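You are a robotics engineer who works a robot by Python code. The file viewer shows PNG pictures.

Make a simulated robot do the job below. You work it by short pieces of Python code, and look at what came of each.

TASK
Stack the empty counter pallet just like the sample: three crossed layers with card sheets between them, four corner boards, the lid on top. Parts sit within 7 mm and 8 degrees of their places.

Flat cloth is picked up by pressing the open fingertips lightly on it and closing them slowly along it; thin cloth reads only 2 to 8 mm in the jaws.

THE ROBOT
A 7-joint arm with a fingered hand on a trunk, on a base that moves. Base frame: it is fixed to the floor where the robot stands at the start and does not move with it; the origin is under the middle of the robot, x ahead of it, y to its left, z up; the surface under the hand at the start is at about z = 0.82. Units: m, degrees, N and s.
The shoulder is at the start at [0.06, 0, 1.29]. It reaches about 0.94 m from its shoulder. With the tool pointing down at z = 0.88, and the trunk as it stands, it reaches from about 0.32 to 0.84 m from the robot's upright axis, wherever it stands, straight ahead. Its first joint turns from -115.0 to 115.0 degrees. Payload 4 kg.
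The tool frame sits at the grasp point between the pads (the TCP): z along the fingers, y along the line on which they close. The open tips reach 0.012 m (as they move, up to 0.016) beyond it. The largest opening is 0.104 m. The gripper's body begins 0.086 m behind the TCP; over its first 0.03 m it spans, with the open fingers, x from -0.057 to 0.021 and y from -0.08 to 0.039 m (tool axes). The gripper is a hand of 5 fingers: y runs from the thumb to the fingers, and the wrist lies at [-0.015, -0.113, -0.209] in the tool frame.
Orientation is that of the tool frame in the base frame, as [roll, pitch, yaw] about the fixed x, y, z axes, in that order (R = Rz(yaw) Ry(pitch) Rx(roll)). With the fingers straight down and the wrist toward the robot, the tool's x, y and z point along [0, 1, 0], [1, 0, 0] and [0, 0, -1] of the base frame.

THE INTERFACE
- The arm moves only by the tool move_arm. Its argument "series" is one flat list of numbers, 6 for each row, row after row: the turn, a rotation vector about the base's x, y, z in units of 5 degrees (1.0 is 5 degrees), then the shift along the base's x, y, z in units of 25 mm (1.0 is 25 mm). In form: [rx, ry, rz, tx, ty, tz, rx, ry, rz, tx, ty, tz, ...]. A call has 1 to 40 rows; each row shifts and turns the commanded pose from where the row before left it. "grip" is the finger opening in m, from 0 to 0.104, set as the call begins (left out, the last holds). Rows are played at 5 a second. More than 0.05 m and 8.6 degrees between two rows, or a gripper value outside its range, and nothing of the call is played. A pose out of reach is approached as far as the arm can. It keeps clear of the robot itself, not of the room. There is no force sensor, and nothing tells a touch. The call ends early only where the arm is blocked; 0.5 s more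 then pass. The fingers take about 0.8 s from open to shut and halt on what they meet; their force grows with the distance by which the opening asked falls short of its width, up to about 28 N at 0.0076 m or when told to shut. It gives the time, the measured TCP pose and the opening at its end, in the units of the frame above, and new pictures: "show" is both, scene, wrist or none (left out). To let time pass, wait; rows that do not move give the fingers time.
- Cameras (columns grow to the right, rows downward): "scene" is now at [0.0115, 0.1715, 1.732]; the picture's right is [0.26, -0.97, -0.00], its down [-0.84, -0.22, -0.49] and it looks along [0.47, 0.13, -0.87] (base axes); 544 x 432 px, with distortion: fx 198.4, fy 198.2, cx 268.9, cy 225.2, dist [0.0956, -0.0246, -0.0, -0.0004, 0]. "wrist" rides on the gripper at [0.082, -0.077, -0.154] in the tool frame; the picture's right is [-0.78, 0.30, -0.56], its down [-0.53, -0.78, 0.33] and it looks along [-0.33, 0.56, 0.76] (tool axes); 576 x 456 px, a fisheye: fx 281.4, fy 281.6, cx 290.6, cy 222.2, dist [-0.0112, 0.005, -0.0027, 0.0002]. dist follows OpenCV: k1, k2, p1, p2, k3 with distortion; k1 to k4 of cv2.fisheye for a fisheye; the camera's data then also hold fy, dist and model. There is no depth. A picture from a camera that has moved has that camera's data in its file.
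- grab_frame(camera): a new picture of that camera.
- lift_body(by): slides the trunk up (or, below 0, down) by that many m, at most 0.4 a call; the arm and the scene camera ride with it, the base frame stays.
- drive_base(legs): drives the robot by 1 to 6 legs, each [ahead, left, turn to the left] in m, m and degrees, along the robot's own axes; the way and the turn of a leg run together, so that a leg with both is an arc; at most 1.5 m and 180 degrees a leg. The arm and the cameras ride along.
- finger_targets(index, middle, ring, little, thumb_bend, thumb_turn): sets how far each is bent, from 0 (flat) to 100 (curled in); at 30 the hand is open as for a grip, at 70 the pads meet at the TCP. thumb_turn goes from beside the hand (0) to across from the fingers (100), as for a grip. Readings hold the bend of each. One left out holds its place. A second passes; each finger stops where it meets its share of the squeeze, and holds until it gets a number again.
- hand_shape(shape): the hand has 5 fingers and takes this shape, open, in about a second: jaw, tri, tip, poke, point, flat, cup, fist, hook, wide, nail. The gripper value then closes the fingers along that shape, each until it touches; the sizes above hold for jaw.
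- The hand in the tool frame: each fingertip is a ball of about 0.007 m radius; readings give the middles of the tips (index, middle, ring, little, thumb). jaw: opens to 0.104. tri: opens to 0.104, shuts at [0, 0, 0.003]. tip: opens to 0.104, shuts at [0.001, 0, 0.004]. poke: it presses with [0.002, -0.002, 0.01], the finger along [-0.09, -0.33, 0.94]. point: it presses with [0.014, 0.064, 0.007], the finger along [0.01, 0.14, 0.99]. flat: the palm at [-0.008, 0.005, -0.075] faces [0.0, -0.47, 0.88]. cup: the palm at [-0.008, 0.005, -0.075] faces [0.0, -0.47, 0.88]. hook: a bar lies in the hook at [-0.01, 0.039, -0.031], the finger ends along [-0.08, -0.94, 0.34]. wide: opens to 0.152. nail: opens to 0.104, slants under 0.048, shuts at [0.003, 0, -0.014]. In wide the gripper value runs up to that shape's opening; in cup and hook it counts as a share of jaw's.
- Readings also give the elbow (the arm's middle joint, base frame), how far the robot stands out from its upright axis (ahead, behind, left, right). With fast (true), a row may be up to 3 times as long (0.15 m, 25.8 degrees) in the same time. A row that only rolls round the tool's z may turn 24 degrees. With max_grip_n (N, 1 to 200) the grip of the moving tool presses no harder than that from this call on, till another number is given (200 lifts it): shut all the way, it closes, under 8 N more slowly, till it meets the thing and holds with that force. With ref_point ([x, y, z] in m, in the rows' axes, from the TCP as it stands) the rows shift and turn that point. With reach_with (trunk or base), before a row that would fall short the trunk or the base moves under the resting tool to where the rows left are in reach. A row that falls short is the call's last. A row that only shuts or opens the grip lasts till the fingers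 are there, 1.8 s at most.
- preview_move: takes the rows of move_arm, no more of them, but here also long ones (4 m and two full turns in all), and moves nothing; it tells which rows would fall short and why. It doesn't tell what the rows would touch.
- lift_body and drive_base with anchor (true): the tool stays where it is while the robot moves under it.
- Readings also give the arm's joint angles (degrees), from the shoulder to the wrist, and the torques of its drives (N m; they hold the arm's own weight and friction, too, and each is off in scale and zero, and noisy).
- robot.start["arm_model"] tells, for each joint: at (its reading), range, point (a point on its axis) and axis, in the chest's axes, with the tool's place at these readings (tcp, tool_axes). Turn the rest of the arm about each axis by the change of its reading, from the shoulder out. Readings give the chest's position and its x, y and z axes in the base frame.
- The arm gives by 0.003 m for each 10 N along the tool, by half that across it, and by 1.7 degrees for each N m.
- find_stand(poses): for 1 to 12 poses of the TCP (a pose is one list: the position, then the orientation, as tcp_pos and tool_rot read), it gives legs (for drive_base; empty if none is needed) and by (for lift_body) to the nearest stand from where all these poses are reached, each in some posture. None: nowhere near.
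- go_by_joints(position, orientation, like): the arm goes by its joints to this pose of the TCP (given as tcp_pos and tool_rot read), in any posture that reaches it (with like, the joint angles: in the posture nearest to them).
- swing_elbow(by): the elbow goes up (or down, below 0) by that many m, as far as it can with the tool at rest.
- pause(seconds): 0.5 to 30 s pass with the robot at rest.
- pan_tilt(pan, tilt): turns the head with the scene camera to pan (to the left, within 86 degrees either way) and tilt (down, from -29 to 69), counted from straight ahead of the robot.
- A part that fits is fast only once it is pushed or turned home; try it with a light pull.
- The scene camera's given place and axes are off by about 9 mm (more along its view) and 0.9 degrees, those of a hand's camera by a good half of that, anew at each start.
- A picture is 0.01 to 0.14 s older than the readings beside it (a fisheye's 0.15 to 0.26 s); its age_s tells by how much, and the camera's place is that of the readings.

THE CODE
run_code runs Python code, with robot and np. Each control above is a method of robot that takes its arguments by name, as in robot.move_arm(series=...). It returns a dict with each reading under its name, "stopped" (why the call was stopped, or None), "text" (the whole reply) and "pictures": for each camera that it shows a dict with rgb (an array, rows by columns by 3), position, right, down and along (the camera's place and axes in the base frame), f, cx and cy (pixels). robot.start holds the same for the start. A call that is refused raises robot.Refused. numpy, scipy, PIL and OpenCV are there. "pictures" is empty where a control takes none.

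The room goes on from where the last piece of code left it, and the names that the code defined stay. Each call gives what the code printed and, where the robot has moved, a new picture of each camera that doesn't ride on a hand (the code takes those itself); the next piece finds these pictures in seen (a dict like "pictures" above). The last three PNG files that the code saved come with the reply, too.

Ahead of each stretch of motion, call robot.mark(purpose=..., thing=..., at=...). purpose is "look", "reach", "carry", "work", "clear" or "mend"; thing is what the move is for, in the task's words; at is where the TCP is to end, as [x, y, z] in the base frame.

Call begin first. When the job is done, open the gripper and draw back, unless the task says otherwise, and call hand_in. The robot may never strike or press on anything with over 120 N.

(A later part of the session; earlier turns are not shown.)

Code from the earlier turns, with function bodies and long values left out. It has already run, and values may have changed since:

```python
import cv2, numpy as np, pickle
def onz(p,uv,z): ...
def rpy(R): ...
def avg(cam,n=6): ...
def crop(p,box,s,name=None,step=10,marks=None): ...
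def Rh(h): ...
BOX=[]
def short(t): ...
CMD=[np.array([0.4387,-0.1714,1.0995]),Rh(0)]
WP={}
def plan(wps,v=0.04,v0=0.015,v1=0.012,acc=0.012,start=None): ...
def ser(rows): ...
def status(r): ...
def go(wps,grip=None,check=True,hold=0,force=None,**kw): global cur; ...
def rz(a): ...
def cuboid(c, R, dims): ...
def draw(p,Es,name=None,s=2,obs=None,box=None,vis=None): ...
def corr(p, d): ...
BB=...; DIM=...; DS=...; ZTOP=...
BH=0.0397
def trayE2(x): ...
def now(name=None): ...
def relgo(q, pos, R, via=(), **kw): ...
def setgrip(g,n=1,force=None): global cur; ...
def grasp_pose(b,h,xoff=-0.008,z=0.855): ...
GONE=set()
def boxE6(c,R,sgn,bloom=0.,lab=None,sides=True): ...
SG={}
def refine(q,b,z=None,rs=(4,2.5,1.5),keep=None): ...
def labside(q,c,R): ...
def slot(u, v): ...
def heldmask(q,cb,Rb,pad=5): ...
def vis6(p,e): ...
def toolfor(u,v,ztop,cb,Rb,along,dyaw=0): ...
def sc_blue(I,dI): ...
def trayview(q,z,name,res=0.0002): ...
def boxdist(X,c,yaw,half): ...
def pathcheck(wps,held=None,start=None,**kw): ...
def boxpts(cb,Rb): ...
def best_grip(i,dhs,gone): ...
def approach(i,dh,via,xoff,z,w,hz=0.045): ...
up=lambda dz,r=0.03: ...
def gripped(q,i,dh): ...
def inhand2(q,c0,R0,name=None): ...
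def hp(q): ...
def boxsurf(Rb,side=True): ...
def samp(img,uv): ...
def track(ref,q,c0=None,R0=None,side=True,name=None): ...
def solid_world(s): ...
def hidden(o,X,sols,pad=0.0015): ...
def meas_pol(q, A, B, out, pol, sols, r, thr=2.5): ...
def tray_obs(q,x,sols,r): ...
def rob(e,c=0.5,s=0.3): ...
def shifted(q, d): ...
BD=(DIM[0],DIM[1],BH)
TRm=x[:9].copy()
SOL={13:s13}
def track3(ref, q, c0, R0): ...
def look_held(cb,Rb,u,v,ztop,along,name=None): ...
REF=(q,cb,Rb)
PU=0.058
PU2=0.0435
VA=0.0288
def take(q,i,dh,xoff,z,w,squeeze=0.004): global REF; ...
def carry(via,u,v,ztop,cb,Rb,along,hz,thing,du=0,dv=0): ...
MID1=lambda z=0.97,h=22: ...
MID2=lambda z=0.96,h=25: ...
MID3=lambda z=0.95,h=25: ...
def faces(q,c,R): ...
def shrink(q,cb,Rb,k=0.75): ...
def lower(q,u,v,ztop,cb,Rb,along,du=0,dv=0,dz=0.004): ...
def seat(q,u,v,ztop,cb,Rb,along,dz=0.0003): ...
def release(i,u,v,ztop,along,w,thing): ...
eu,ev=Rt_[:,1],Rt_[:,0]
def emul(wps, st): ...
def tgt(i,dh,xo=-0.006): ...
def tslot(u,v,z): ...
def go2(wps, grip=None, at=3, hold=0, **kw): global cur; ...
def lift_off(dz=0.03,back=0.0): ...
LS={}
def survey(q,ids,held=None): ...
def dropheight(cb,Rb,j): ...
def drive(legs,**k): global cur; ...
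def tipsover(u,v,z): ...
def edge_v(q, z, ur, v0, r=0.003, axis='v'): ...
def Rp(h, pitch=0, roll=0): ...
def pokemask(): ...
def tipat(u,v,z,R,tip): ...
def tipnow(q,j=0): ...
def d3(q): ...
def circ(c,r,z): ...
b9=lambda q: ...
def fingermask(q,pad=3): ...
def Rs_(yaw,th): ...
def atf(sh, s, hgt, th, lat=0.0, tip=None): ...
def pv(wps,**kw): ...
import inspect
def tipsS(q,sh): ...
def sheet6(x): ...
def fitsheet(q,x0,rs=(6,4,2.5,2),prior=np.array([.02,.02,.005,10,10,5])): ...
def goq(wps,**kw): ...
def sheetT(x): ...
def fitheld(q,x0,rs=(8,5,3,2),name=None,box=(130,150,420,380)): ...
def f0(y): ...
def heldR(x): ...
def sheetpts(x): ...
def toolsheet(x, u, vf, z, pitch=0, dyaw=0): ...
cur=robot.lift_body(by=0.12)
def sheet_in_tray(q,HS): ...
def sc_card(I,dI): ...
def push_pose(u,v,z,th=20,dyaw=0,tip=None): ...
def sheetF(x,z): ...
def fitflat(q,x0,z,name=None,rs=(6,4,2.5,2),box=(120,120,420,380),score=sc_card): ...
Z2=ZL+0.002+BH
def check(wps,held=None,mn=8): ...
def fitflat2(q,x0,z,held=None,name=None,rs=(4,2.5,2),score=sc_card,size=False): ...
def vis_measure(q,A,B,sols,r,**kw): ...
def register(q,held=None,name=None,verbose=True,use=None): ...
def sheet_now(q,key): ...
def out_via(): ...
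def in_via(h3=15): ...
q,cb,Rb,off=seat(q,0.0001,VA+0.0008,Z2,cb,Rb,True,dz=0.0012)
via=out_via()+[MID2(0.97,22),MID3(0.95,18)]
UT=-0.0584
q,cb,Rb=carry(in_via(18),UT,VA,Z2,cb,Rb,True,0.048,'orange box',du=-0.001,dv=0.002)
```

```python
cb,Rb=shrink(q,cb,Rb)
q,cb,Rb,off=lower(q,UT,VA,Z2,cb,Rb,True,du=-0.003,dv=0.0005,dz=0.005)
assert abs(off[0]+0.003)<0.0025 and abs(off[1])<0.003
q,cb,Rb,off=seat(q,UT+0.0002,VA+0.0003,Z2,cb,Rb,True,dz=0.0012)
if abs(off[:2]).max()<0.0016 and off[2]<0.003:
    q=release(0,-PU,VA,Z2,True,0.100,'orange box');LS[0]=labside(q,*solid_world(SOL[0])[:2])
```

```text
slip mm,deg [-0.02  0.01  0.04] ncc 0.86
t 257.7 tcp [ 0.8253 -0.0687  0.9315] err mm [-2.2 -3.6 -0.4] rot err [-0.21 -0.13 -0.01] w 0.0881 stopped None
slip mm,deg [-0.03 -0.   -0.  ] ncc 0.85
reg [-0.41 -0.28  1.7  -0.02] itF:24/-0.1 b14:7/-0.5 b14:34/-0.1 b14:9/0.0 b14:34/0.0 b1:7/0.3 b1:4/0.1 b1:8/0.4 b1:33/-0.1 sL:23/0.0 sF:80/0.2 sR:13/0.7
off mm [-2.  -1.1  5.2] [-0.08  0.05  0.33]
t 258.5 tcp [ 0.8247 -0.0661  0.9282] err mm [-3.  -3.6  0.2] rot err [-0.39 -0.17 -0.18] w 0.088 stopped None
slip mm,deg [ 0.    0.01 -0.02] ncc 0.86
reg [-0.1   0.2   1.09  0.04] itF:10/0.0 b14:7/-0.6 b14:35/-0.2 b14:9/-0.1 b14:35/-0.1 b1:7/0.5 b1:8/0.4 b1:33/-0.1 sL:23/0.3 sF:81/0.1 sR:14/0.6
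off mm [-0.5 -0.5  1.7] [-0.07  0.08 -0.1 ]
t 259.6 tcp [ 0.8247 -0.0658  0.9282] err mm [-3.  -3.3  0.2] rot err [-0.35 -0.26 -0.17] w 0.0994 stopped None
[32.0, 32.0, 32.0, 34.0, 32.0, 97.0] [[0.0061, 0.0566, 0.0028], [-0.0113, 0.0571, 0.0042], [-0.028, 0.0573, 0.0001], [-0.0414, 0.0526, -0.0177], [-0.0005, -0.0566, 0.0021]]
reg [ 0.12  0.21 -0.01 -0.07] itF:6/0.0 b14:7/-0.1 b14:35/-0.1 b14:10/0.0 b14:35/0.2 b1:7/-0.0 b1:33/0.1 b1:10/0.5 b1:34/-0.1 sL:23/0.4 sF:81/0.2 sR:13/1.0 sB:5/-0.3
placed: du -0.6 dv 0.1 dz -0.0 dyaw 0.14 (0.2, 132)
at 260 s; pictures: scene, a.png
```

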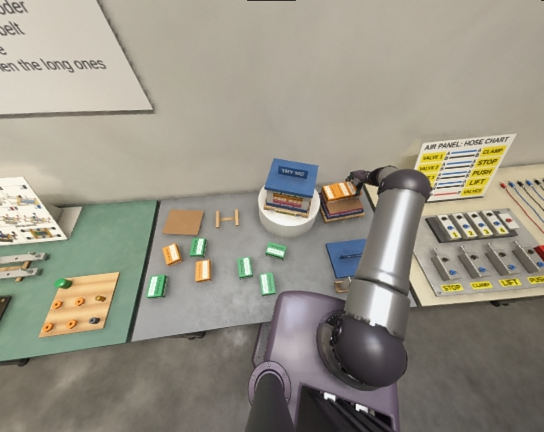

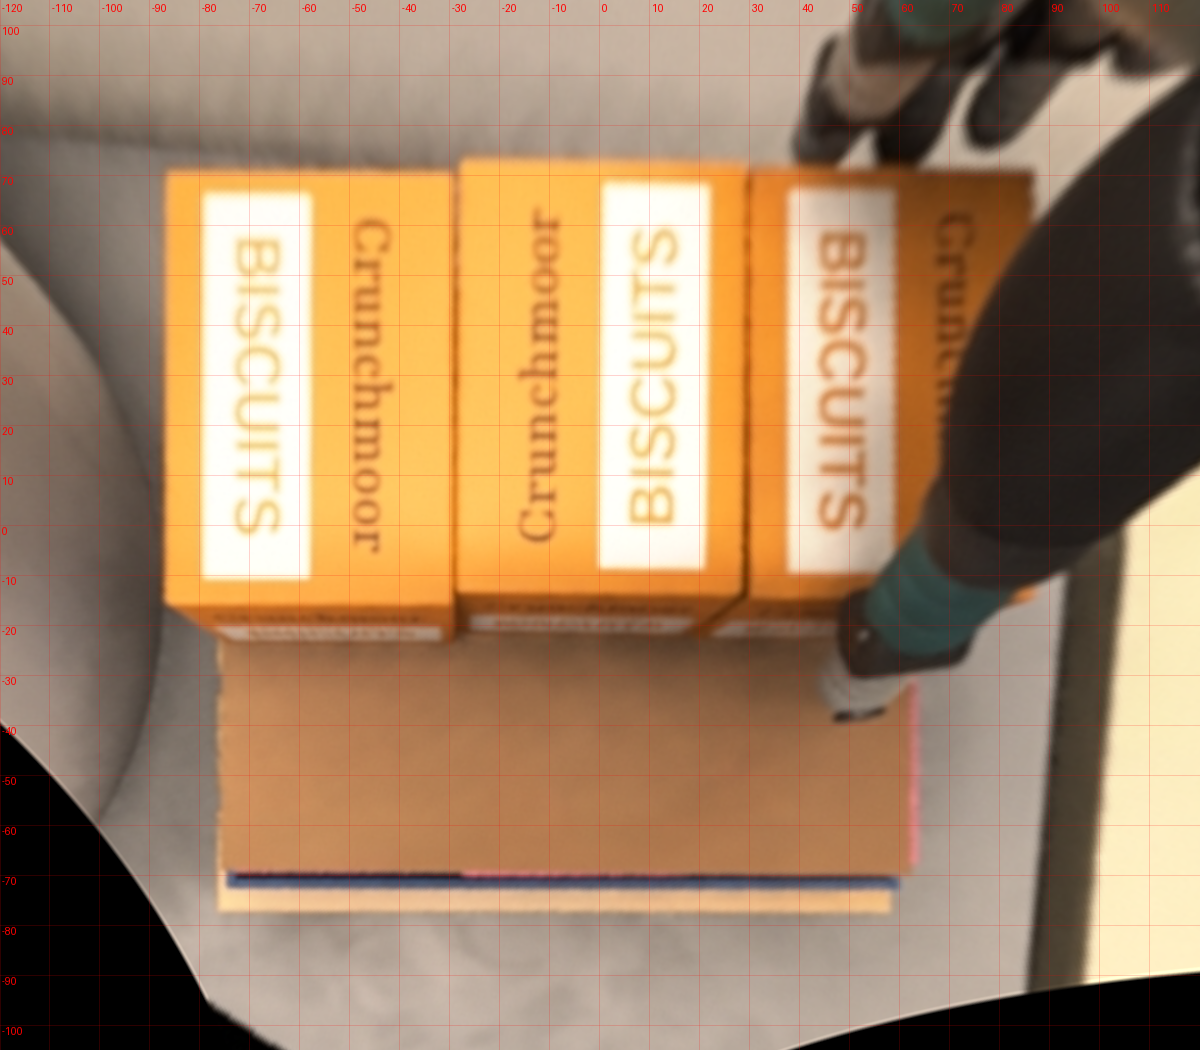

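```python
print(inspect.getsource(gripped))
print(best_grip(5,(90,),GONE),best_grip(7,(90,),GONE))
via=out_via()+[MID2(0.97,45),MID3(0.95,85)]
q=approach(5,90,via,-0.004,0.8574,0.074);print(cur['joint angles'])
```

```text
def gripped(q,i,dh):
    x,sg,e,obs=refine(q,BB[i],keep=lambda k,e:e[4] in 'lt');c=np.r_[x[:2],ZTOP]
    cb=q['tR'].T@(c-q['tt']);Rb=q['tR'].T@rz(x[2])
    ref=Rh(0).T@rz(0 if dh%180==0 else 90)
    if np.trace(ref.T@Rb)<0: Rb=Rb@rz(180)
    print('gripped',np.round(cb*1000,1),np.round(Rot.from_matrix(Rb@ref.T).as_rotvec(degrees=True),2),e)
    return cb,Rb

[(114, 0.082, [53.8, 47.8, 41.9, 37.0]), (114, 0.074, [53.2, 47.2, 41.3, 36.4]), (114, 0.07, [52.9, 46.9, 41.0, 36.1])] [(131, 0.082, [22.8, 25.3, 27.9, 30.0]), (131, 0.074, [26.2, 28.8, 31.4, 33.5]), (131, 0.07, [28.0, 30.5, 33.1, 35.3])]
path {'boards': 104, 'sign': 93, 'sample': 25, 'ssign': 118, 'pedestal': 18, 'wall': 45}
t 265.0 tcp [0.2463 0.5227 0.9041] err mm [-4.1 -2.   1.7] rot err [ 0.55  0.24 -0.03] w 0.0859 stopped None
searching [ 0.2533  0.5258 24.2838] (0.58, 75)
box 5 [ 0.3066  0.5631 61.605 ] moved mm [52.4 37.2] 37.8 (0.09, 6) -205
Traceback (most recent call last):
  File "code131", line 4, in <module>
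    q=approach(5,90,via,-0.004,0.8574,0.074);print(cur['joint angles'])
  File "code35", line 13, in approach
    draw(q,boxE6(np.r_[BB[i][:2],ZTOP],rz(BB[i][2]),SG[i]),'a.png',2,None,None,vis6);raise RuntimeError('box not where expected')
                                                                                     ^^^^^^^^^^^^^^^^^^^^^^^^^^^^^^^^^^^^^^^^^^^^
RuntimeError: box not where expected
at 265 s; pictures: scene, a.png
```

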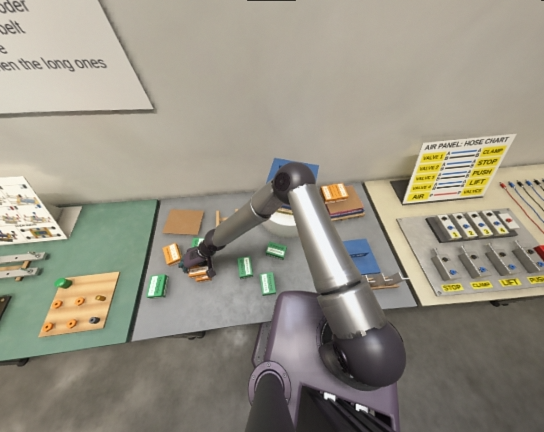

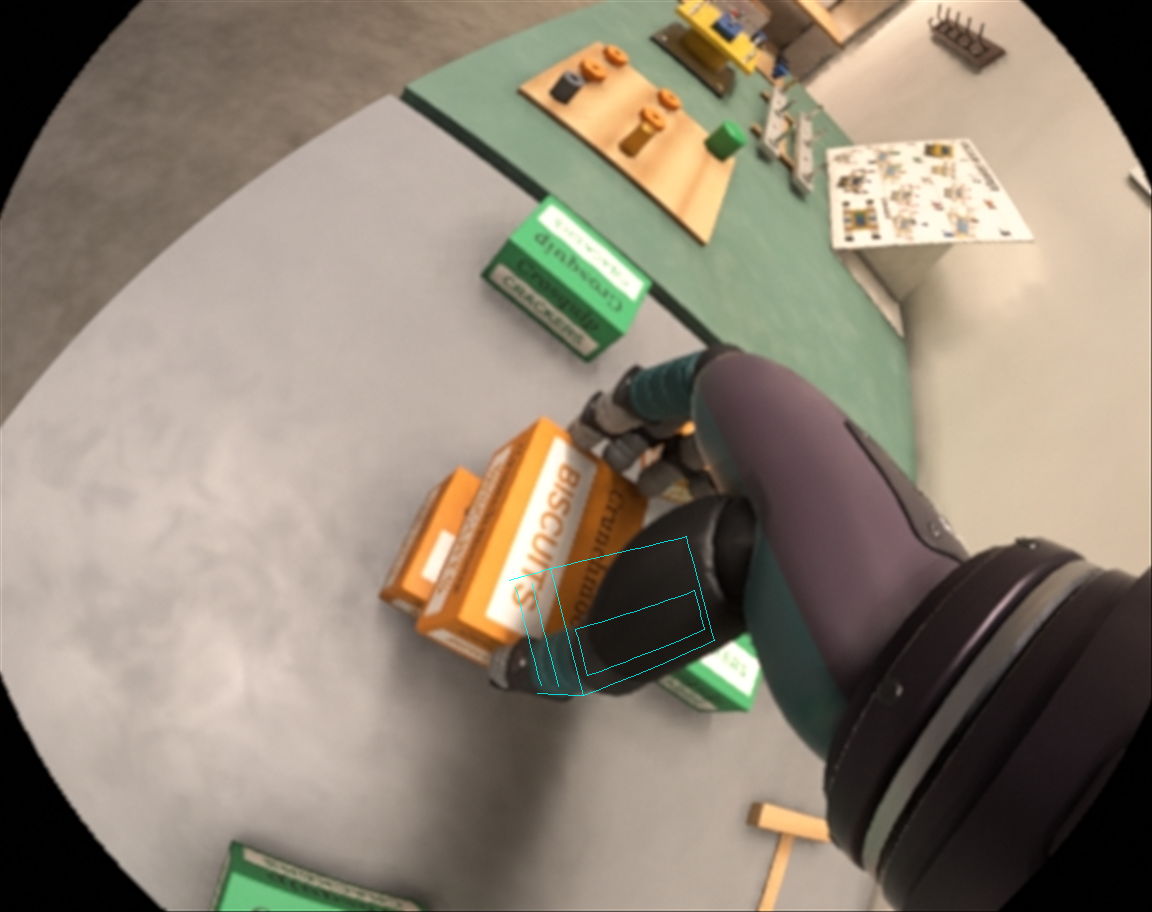

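```python
BB[5]=np.array([0.254,0.526,23.83]);del SOL[0];del LS[0]
def approach(i,dh,via,xoff,z,w,hz=0.045):
    pos,R=grasp_pose(BB[i],BB[i][2]+dh,xoff,z)
    wps=via+[(pos+[0,0,hz+0.035],R,0.03),(pos+[0,0,hz],R)]
    check(wps);robot.mark(purpose='reach',thing={'P':'pink','O':'orange','G':'green'}[BOX[i]['c']]+' box',at=[float(a) for a in pos])
    go2(wps,w,v=0.045);q=now();b0=BB[i].copy()
    x,sg,e,obs=refine(q,BB[i])
    if e[1]<90 or e[0]>0.4 or np.hypot(*(x[:2]-b0[:2]))>0.005:
        print('unsure',x,e);draw(q,boxE6(np.r_[x[:2],ZTOP],rz(x[2]),sg),'a.png',2,None,None,vis6);raise RuntimeError('box not where expected')
    print('box',i,x,np.round((x[:2]-b0[:2])*1000,1),e);BB[i]=x;SG[i]=sg
    return q
def go2(wps,w,**kw):
    # as go; a narrower opening is set only once the hand has risen clear
    global cur
    if w>=cur['gripper_width']-0.001: return go(wps,grip=w,**kw)
    rows,Pq,Rq=plan(wps,**kw);n=int(np.argmax(Pq[:,2]-Pq[0,2]>0.04));assert n>0
    t=robot.preview_move(series=ser(rows[:40]))['text']
    if 'every row is in reach' not in t: raise RuntimeError(short(t))
    n=min(n,len(rows)-1)
    go([(Pq[n],Rq[n].as_matrix())],v=0.03) if False else None
    cur=robot.move_arm(series=ser(rows[:n]));assert not cur['stopped']
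    cur=robot.move_arm(series=ser(rows[n:]),grip=w);assert not cur['stopped']
    CMD[0]=Pq[-1];CMD[1]=Rq[-1].as_matrix();status(cur);return cur
print(cur['joint angles'],cur['elbow'],cur['fingertips'])
q=now();cb,Rb,cc=track(REF,q,cb,Rb,name='a.png')
Rb2=Rb.copy()
pos,R=toolfor(PU2,-0.0443,Z2,cb,Rb,False);print(pos,rpy(R))
via=[up(0.06),MID3(0.98,110),MID2(0.99,112),([0.56,-0.04,1.01],Rh(115),0.08)]
wps=via+[(pos+[0,0,0.073],R,0.025),(pos+[0,0,0.048],R),(pos,R)]
print(pathcheck(wps,boxpts(cb,Rb)),robot.preview_move(series=ser(plan(wps,v=0.045)[0][:40]))['text'])
```

```text
[-35.3, 77.0, 41.3, 89.3, -48.4, 6.1, -24.6] [0.3879, 0.1961, 1.3665] [[0.0055, 0.0496, 0.0043], [-0.0119, 0.0484, 0.0036], [-0.0283, 0.0449, -0.0004], [-0.0423, 0.0469, -0.0144], [-0.0005, -0.0446, 0.0039]]
track mm [-4.3  2.8  2.7] deg [5.   1.46 1.08] ncc 0.85 6866
[ 0.7146 -0.0156  0.9345] [ 175.0096    1.5044 -152.651 ]
{'boards': 125, 'sign': 90, 'sample': 39, 'ssign': 107, 'pedestal': 16, 'wall': 139} every row is in reach
fingertips at the last pose, as now bent (base frame): [[0.685, 0.022, 0.934], [0.7, 0.03, 0.935], [0.717, 0.034, 0.939], [0.729, 0.041, 0.954], [0.733, -0.058, 0.927]]
at 265 s; pictures: scene, a.png
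```

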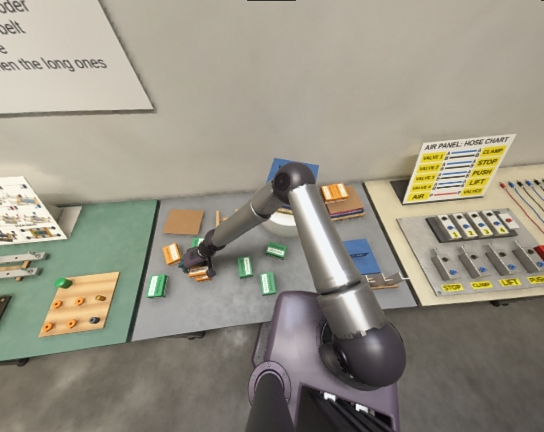

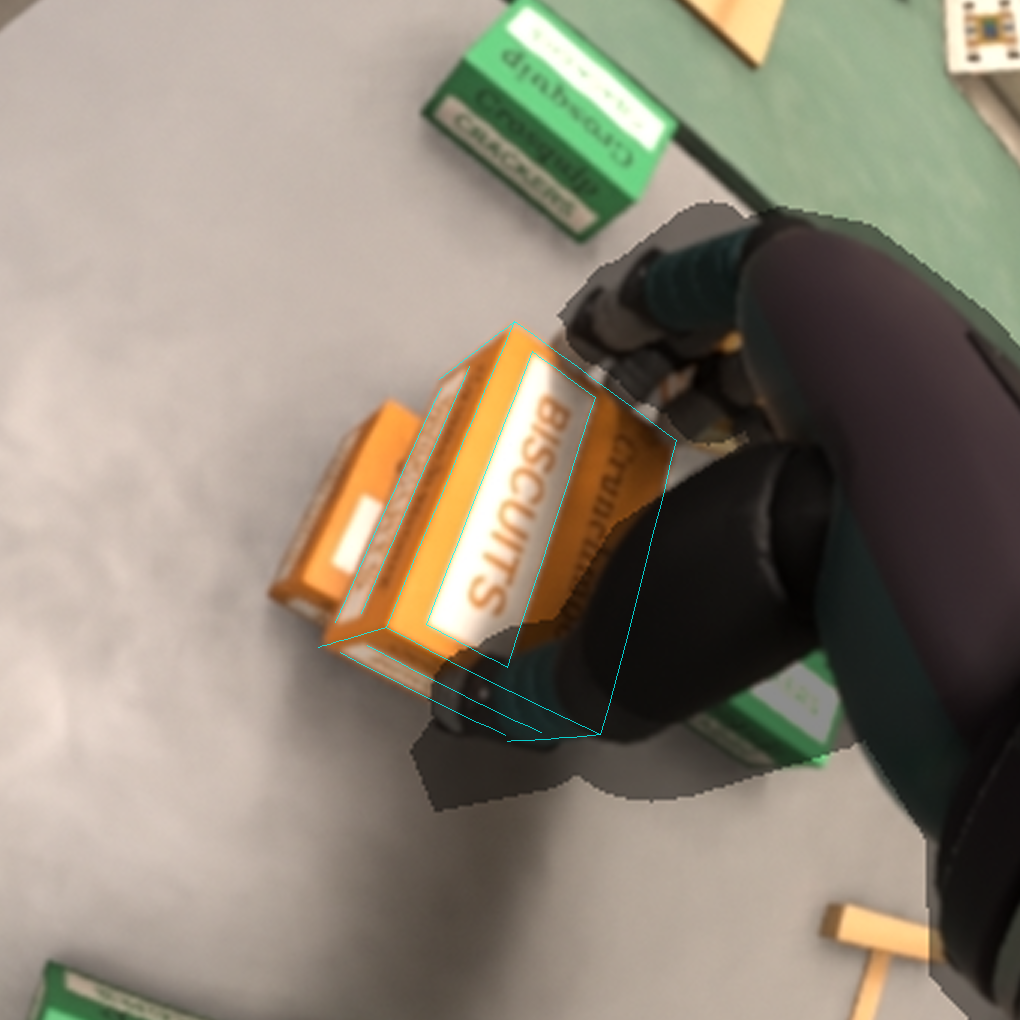

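```python
robot.mark(purpose='mend',thing='orange box',at=[0.247,0.525,0.8946])
relgo(q,q['tt']-[0,0,0.002],q['tR'],v=0.003,v0=0.002,v1=0.002)
setgrip(0.102)
q=now();c_=q['tt']+q['tR']@cb
ZS=ZTOP+BH;x,sg,e,obs=refine(q,np.array([c_[0],c_[1],113.]),z=ZS,rs=(6,4,2.5,1.5));print(x,e)
draw(q,boxE6(np.r_[x[:2],ZS],rz(x[2]),sg),'a.png',3,obs,(150,150,420,420),vis6)
```

```text
t 265.5 tcp [0.246  0.5248 0.9034] err mm [-4.4  0.1  3. ] rot err [ 0.86  0.27 -0.03] w 0.0859 stopped None
t 267.4 tcp [0.2478 0.5237 0.8989] err mm [-2.6 -1.  -1.5] rot err [ 0.1   0.26 -0.13] w 0.1041 stopped None
[32.0, 31.0, 31.0, 31.0, 31.0, 97.0] [[0.0063, 0.0575, 0.0027], [-0.0102, 0.0582, 0.0036], [-0.0271, 0.0589, -0.0005], [-0.043, 0.057, -0.0182], [0.0003, -0.0584, 0.0016]]
[  0.2489   0.5291 114.3018] (0.64, 70)
at 267 s; pictures: scene, a.png
```

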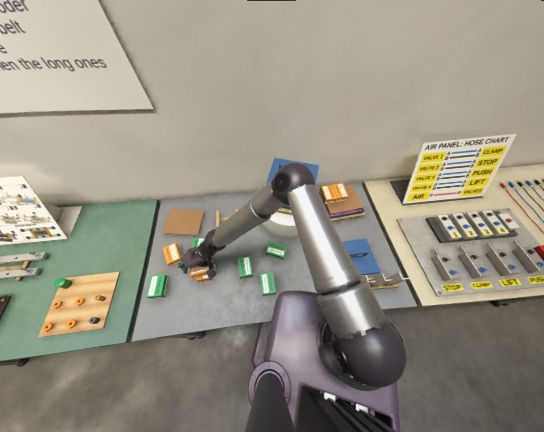

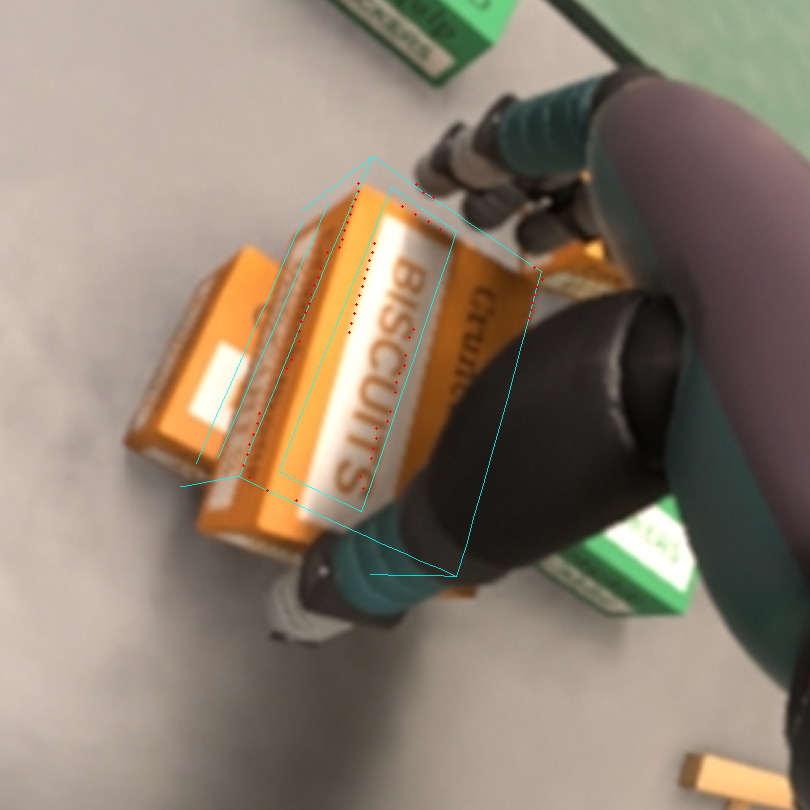

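```python
pts=np.array([[368,183],[258,531],[476,597]])/3+150
P=np.array([onz(q,uv,ZS) for uv in pts]);print(P)
d=P[0]-P[1];yaw=np.degrees(np.arctan2(d[1],d[0]));c0=(P[0]+P[1])/2-rz(yaw)[:,1]*DIM[1]/2;print(np.linalg.norm(d),yaw,c0)
x,sg,e,obs=refine(q,np.array([c0[0],c0[1],yaw]),z=ZS,keep=lambda k,e:e[4] in 'lt');print(x,e)
draw(q,boxE6(np.r_[x[:2],ZS],rz(x[2]),sg),'a.png',3,obs,(150,150,420,420),vis6)
print('in tool',np.round(q['tR'].T@(np.r_[x[:2],ZS]-q['tt'])*1000,1))
```

```text
[[0.2093 0.5505 0.8986]
 [0.2513 0.4731 0.8986]
 [0.3005 0.5017 0.8986]]
0.088019902202011 118.48435689816232 [0.2557 0.5256 0.8986]
[  0.2547   0.5254 119.0555] (0.25, 131)
in tool [-8.  -1.2  0.1]
at 267 s; pictures: a.png
```

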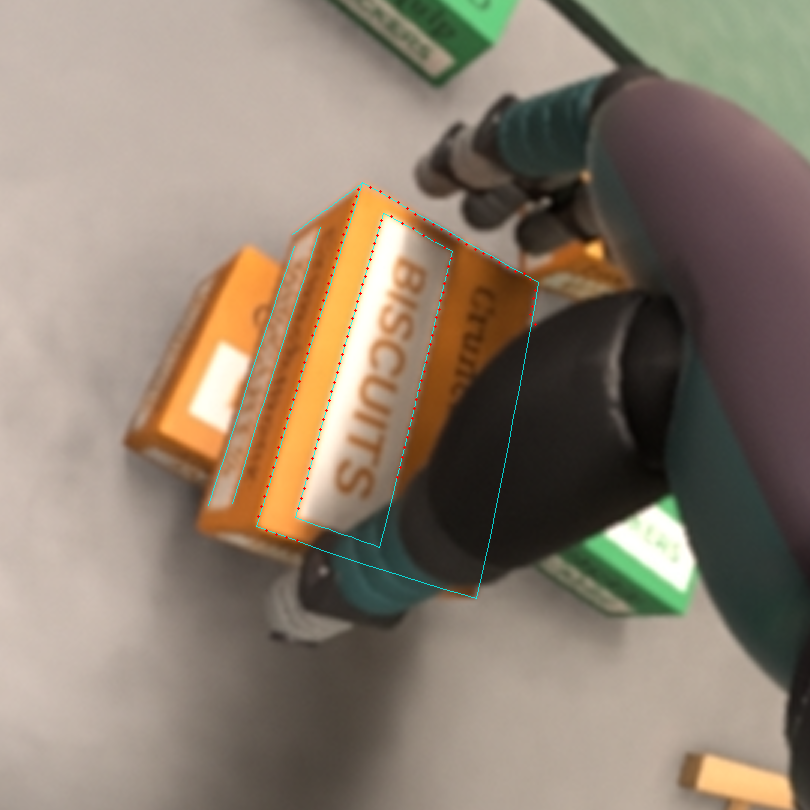

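```python
BB[0]=x.copy();_ZT=ZTOP;ZTOP=ZS
try: cb,Rb=take(q,0,0,-0.007,ZS-0.004,0.104)
finally: ZTOP=_ZT
via=[up(0.06),MID3(0.985,115),MID2(0.995,115),([0.56,-0.04,1.01],Rh(116),0.08)]
robot.mark(purpose='mend',thing='orange box',at=[float(a) for a in toolfor(PU2,-0.0443,Z2,cb,Rb,False)[0]])
q,cb,Rb=carry(via,PU2,-0.0443,Z2,cb,Rb,False,0.048,'orange box',dv=-0.003)
print(cur['joint angles'],cur['elbow'])
draw(q,list(trayE2(TRm))+list(cuboid(*solid_world(SOL['s1']))[:4])+list(cuboid(*solid_world(SOL[14]))[:4])+list(cuboid(*solid_world(SOL[1]))[:4]),'b.png',3,None,(120,100,480,456))
```

```text
clear (np.float64(20.9), 5)
t 268.3 tcp [0.2486 0.5213 0.8963] err mm [-3.2 -2.6  0.1] rot err [-0.01  0.21 -0.1 ] w 0.1041 stopped None
box in tool [-8.3  1.2 -2.4] (0.2, 125) err [-0.3 -1.4  1.6]
gripped [-8.3  1.2 -2.4] [-0.28  0.03 -0.05] (0.21, 125)
t 269.6 tcp [0.2488 0.521  0.8961] err mm [-3.  -2.9 -0.1] rot err [-0.01  0.21 -0.1 ] w 0.0837 stopped None
[38.0, 37.0, 38.0, 43.0, 38.0, 98.0] [[0.0058, 0.0476, 0.0039], [-0.0111, 0.0495, 0.0036], [-0.0274, 0.0491, 0.0002], [-0.0427, 0.0454, -0.0124], [-0.0003, -0.0469, 0.0033]]
path {'boards': 132, 'sign': 95, 'sample': 40, 'ssign': 100, 'pedestal': 24, 'wall': 145}
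t 275.7 tcp [ 0.7076 -0.0186  0.9784] err mm [-0.4 -1.8  0.2] rot err [ 0.1   0.2  -0.38] w 0.0815 stopped None
track mm [-9.1  0.5 -1.9] deg [-0.13  1.6   0.65] ncc 0.84 6793
reg [-0.84 -0.51  0.1  -0.13] otF:57/0.1 obF:55/-0.2 itF:43/0.0 b1:3/0.8 b1:9/1.3 sF:57/-0.0 sR:20/1.5 sB:13/0.2
off mm [-3.9 -3.8 47.6] [ 1.67 -0.08 -1.17] [[0.0056, 0.048, 0.0033], [-0.0111, 0.0495, 0.0036], [-0.0274, 0.0491, 0.0002], [-0.0427, 0.0454, -0.0124], [-0.0002, -0.0488, 0.0028]]
[24.3, 93.0, 67.9, 30.5, -38.1, 91.2, -115.1] [0.4279, -0.146, 1.2678]
at 276 s; pictures: scene, a.png, b.png
```

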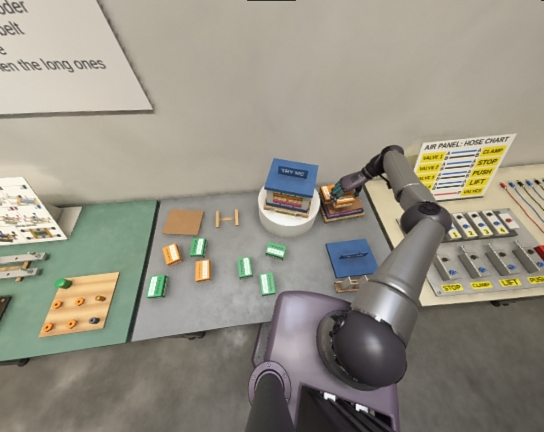

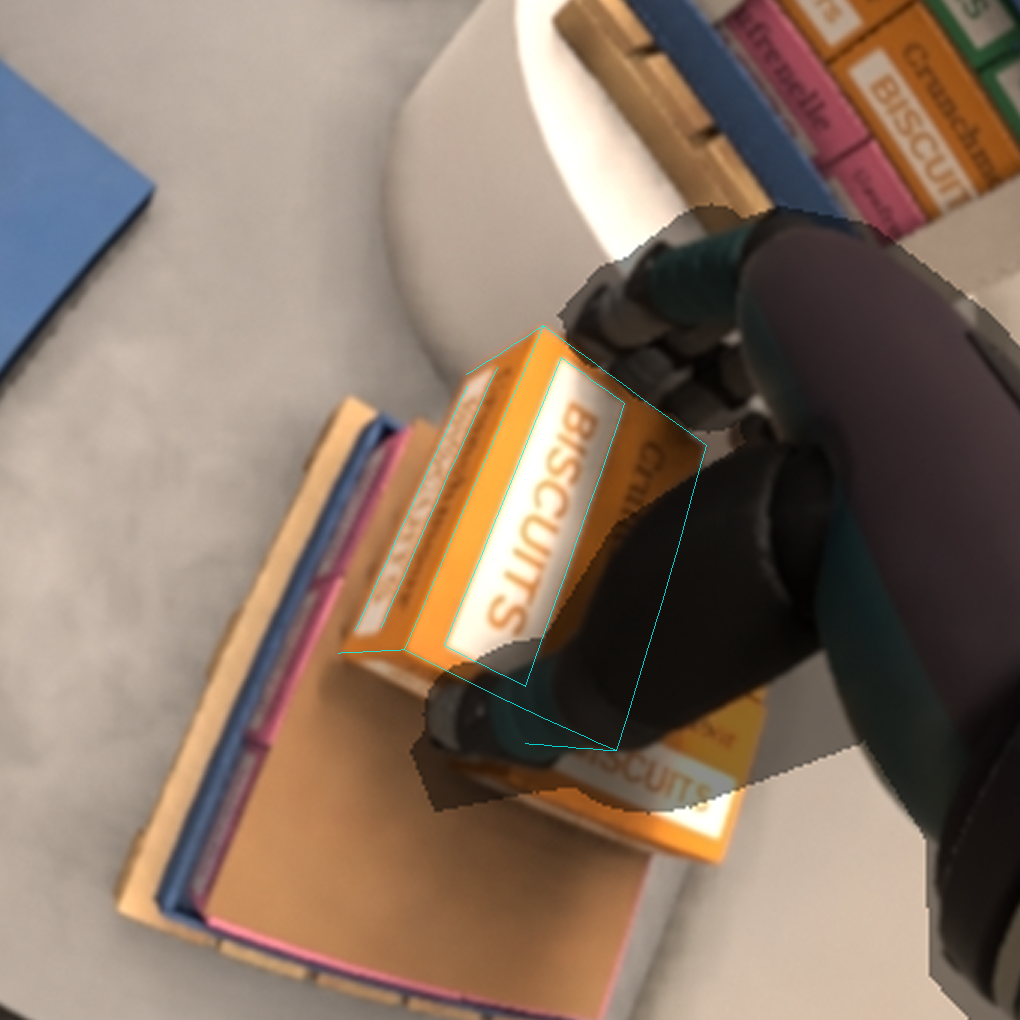

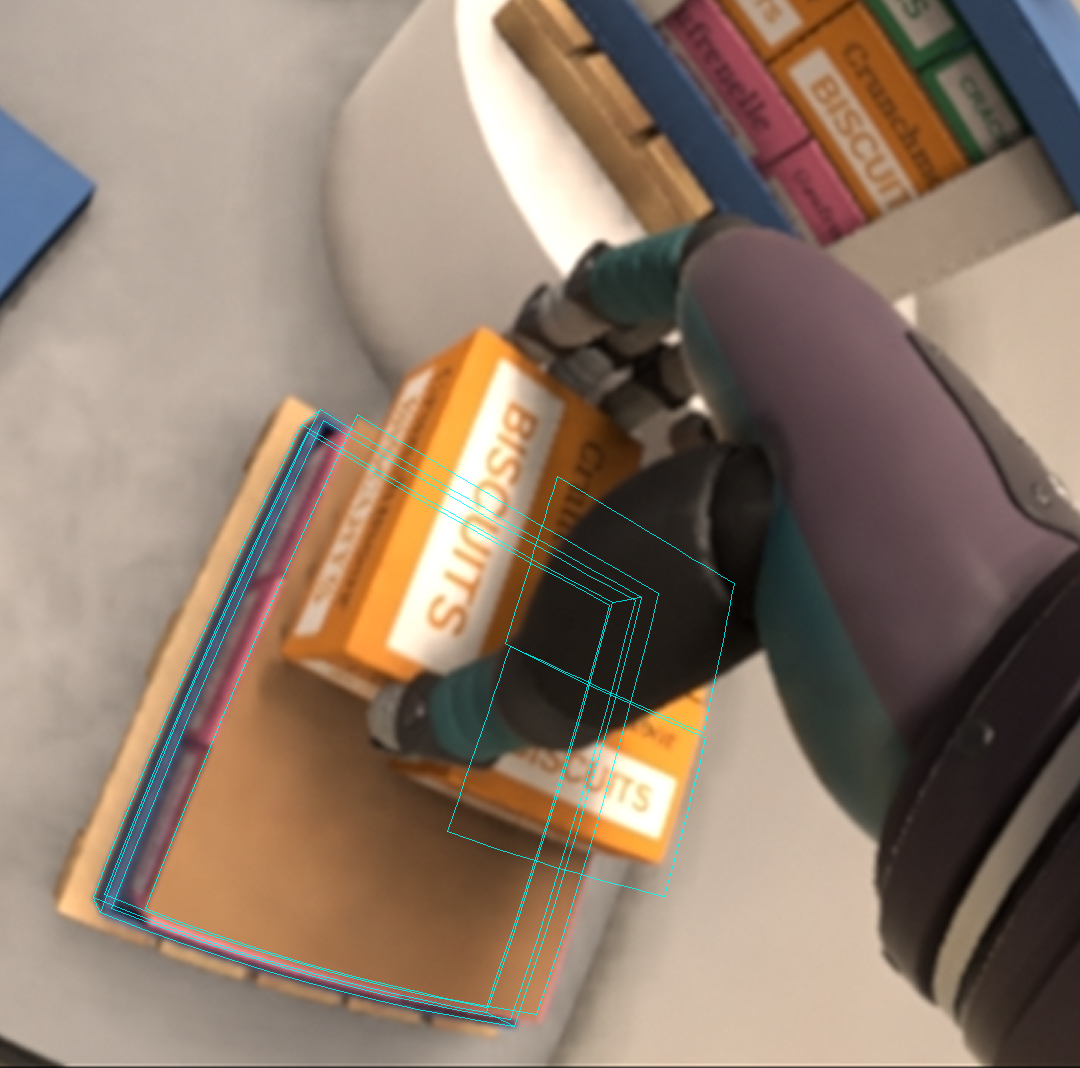

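```python
p=avg('wrist',6);q['rgb']=p['rgb'];q['f32']=p['rgb'].astype(np.float32)
trayview(q,Z2,'a.png')
s=corr(avg('scene',12),DS)
crop(s,(305,165,375,230),14,'b.png',marks=[[np.r_[slot(u,v),Z2] for u,v in ((0.087,-0.015),(0.087,0.072),(-0.029,0.072),(-0.029,-0.015),(0.087,-0.015))]])
print([ (k,np.shape(v.get('rgb'))) for k,v in list(WP.items())[-6:]] if isinstance(WP,dict) else len(WP))
```

```text
[('w102', (456, 576, 3)), ('w103', (456, 576, 3)), ('w104', (456, 576, 3)), ('w105', (456, 576, 3)), ('w106', (456, 576, 3)), ('w107', (456, 576, 3))]
at 276 s; pictures: a.png, b.png
```

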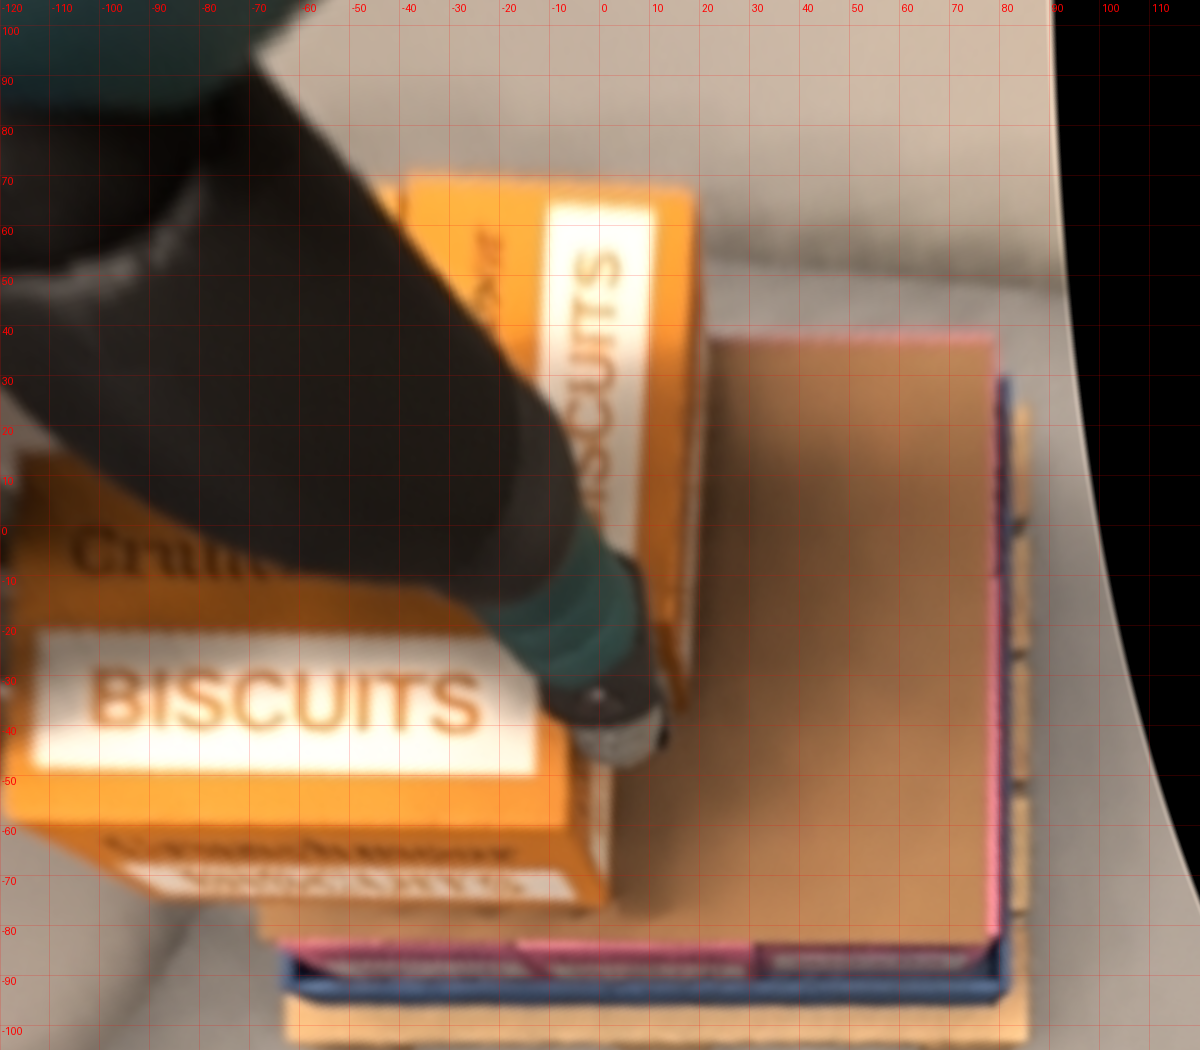

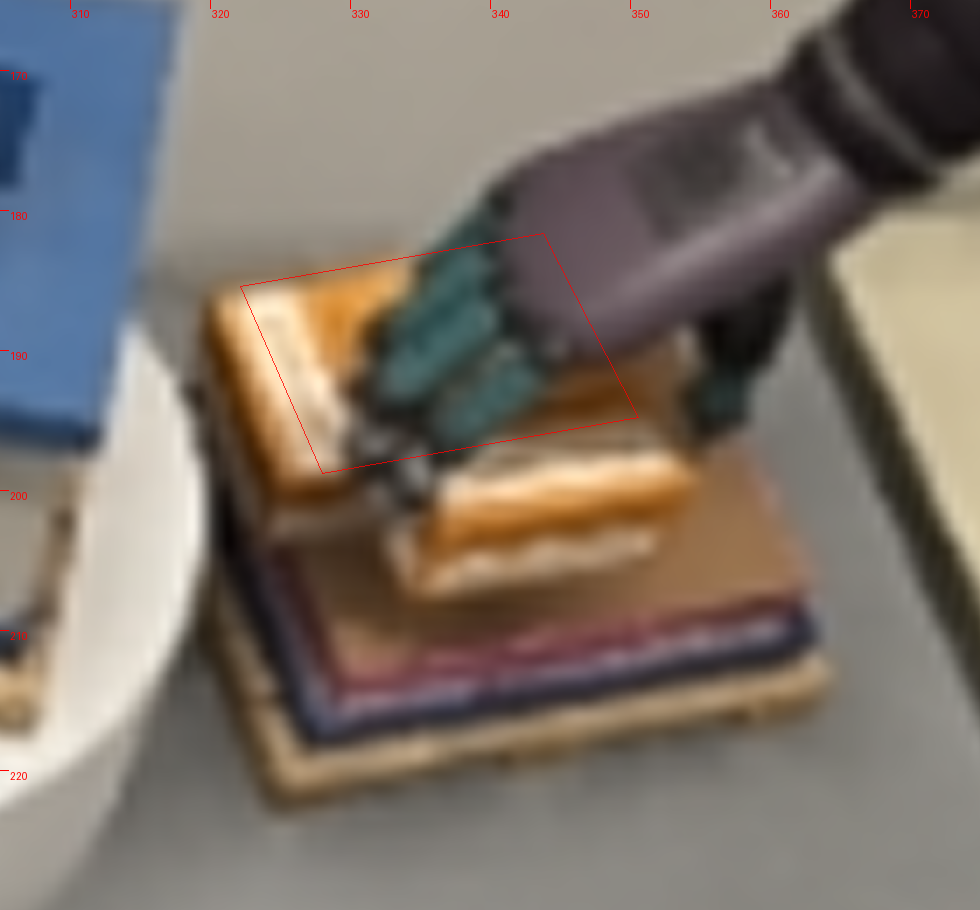

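```python
LSB={k:LS.pop(k) for k in (14,1)}
qm=dict(q);qm['mask']=heldmask(q,cb,Rb,3)['mask']*fingermask(q)
SOL[1]=(0.012,0.0262,Z2,-2.7,BD);SOL[14]=(0.0702,0.027,Z2,-2.7,BD)
q=register(now(),(cb,Rb));cb,Rb=shrink(q,cb,Rb)
robot.mark(purpose='carry',thing='orange box',at=[float(a) for a in toolfor(PU2,-0.0443,Z2,cb,Rb,False)[0]])
q,cb,Rb,off=lower(q,PU2,-0.0443,Z2,cb,Rb,False,du=0.0,dv=-0.009,dz=0.004)
trayview(q,Z2,'a.png');print(cur['fingertips'])
```

```text
reg [ 0.64 -0.48 -0.14 -0.11] otF:58/0.1 obF:55/-0.1 itF:44/0.1 sF:57/-0.1 sR:43/0.1 sB:15/0.1
slip mm,deg [-0.02 -0.01  0.14] ncc 0.86
t 277.4 tcp [ 0.6997 -0.0197  0.9358] err mm [-2.7 -2.6  1.2] rot err [ 0.14  0.08 -0.27] w 0.0842 stopped None
slip mm,deg [0.37 0.4  0.38] ncc 0.89
reg [ 1.26  0.45 -0.37 -0.09] otF:66/0.0 obF:63/0.1 itF:31/-0.2 sF:32/0.6 sR:34/0.2 sB:16/0.3
off mm [  1.4 -10.    4.9] [-0.08  0.12 -0.23]
[[0.0062, 0.0494, 0.0041], [-0.0111, 0.0495, 0.0036], [-0.0274, 0.0491, 0.0002], [-0.0427, 0.0454, -0.0124], [0.0014, -0.049, 0.0028]]
at 277 s; pictures: scene, a.png
```

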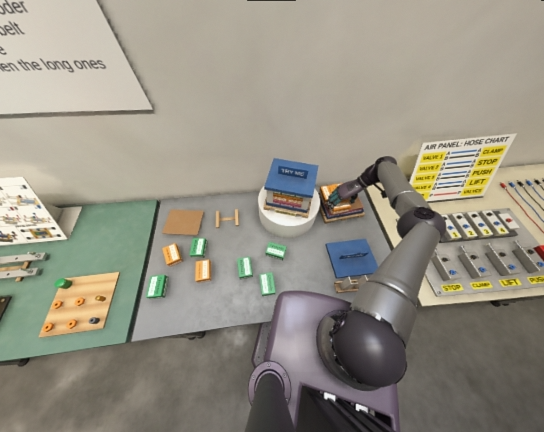

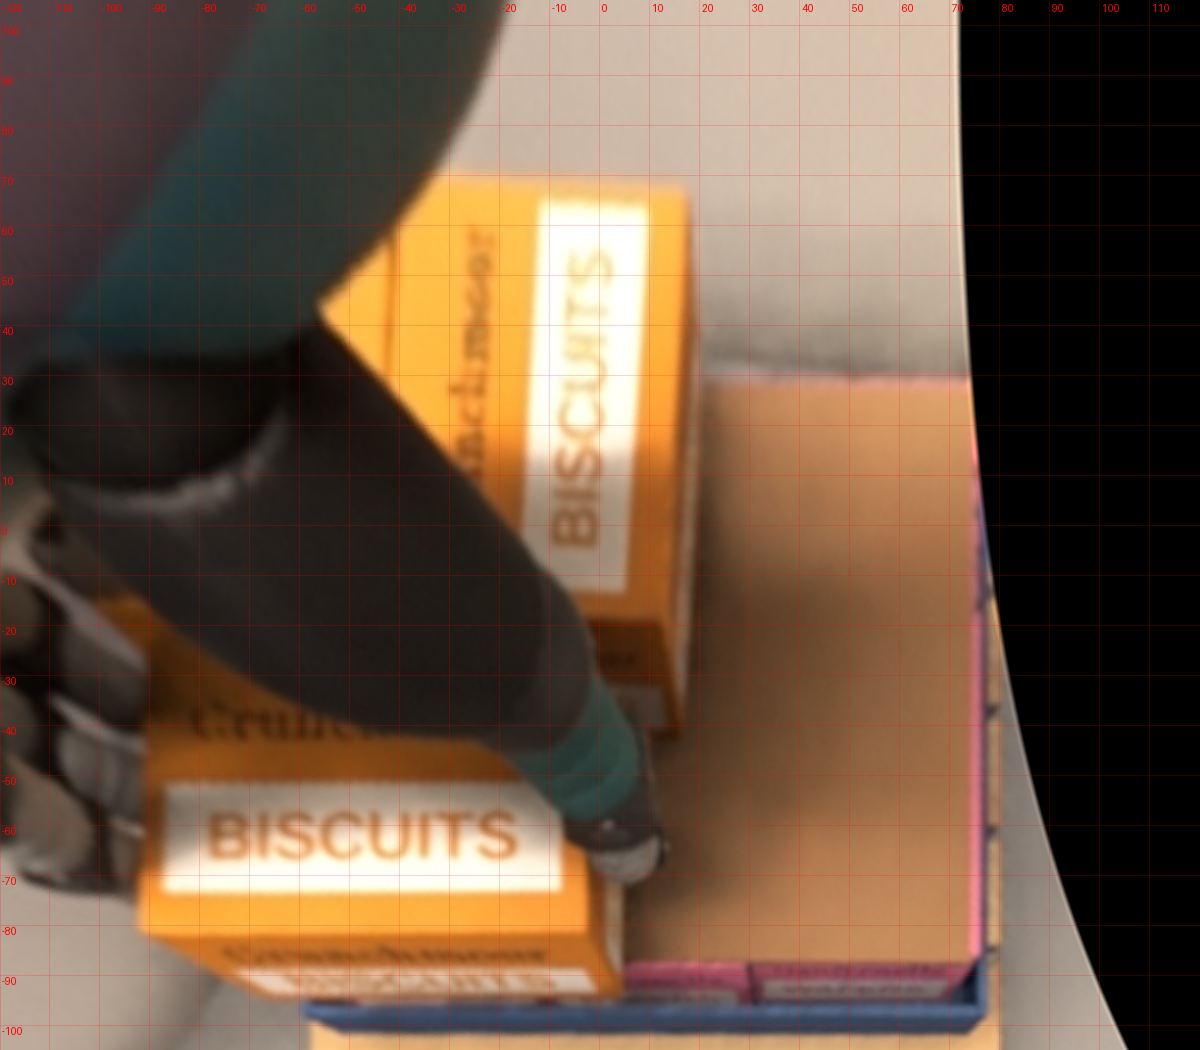

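```python
pos,R=toolfor(PU2-0.0005,-0.0436,Z2,cb,Rb,False)
relgo(q,pos+[0,0,0.0015],R,via=[(pos-ev*0.007+[0,0,0.002],R,0.001)],v=0.003,v0=0.002,v1=0.002,hold=2)
q,cb,Rb,off=look_held(cb,Rb,PU2,-0.0436,Z2,False)
trayview(q,Z2,'a.png');print(cur['fingertips'])
```

```text
t 279.5 tcp [ 0.7117 -0.0174  0.9314] err mm [-1.2 -3.3  0.1] rot err [ 0.34  0.09 -0.1 ] w 0.0833 stopped None
slip mm,deg [ 0.12 -0.68 -0.57] ncc 0.86
reg [ 0.73  0.21 -0.23 -0.21] otF:70/-0.0 obF:65/-0.0 itF:54/0.0 sF:31/0.1 sR:42/0.1 sB:18/0.2
off mm [-2.6 -0.4  0.4] [-0.15 -0.2   0.56]
[[0.0062, 0.0494, 0.0041], [-0.0111, 0.0495, 0.0036], [-0.0274, 0.0491, 0.0002], [-0.0427, 0.0454, -0.0124], [0.0018, -0.0488, 0.0031]]
at 280 s; pictures: scene, a.png
```

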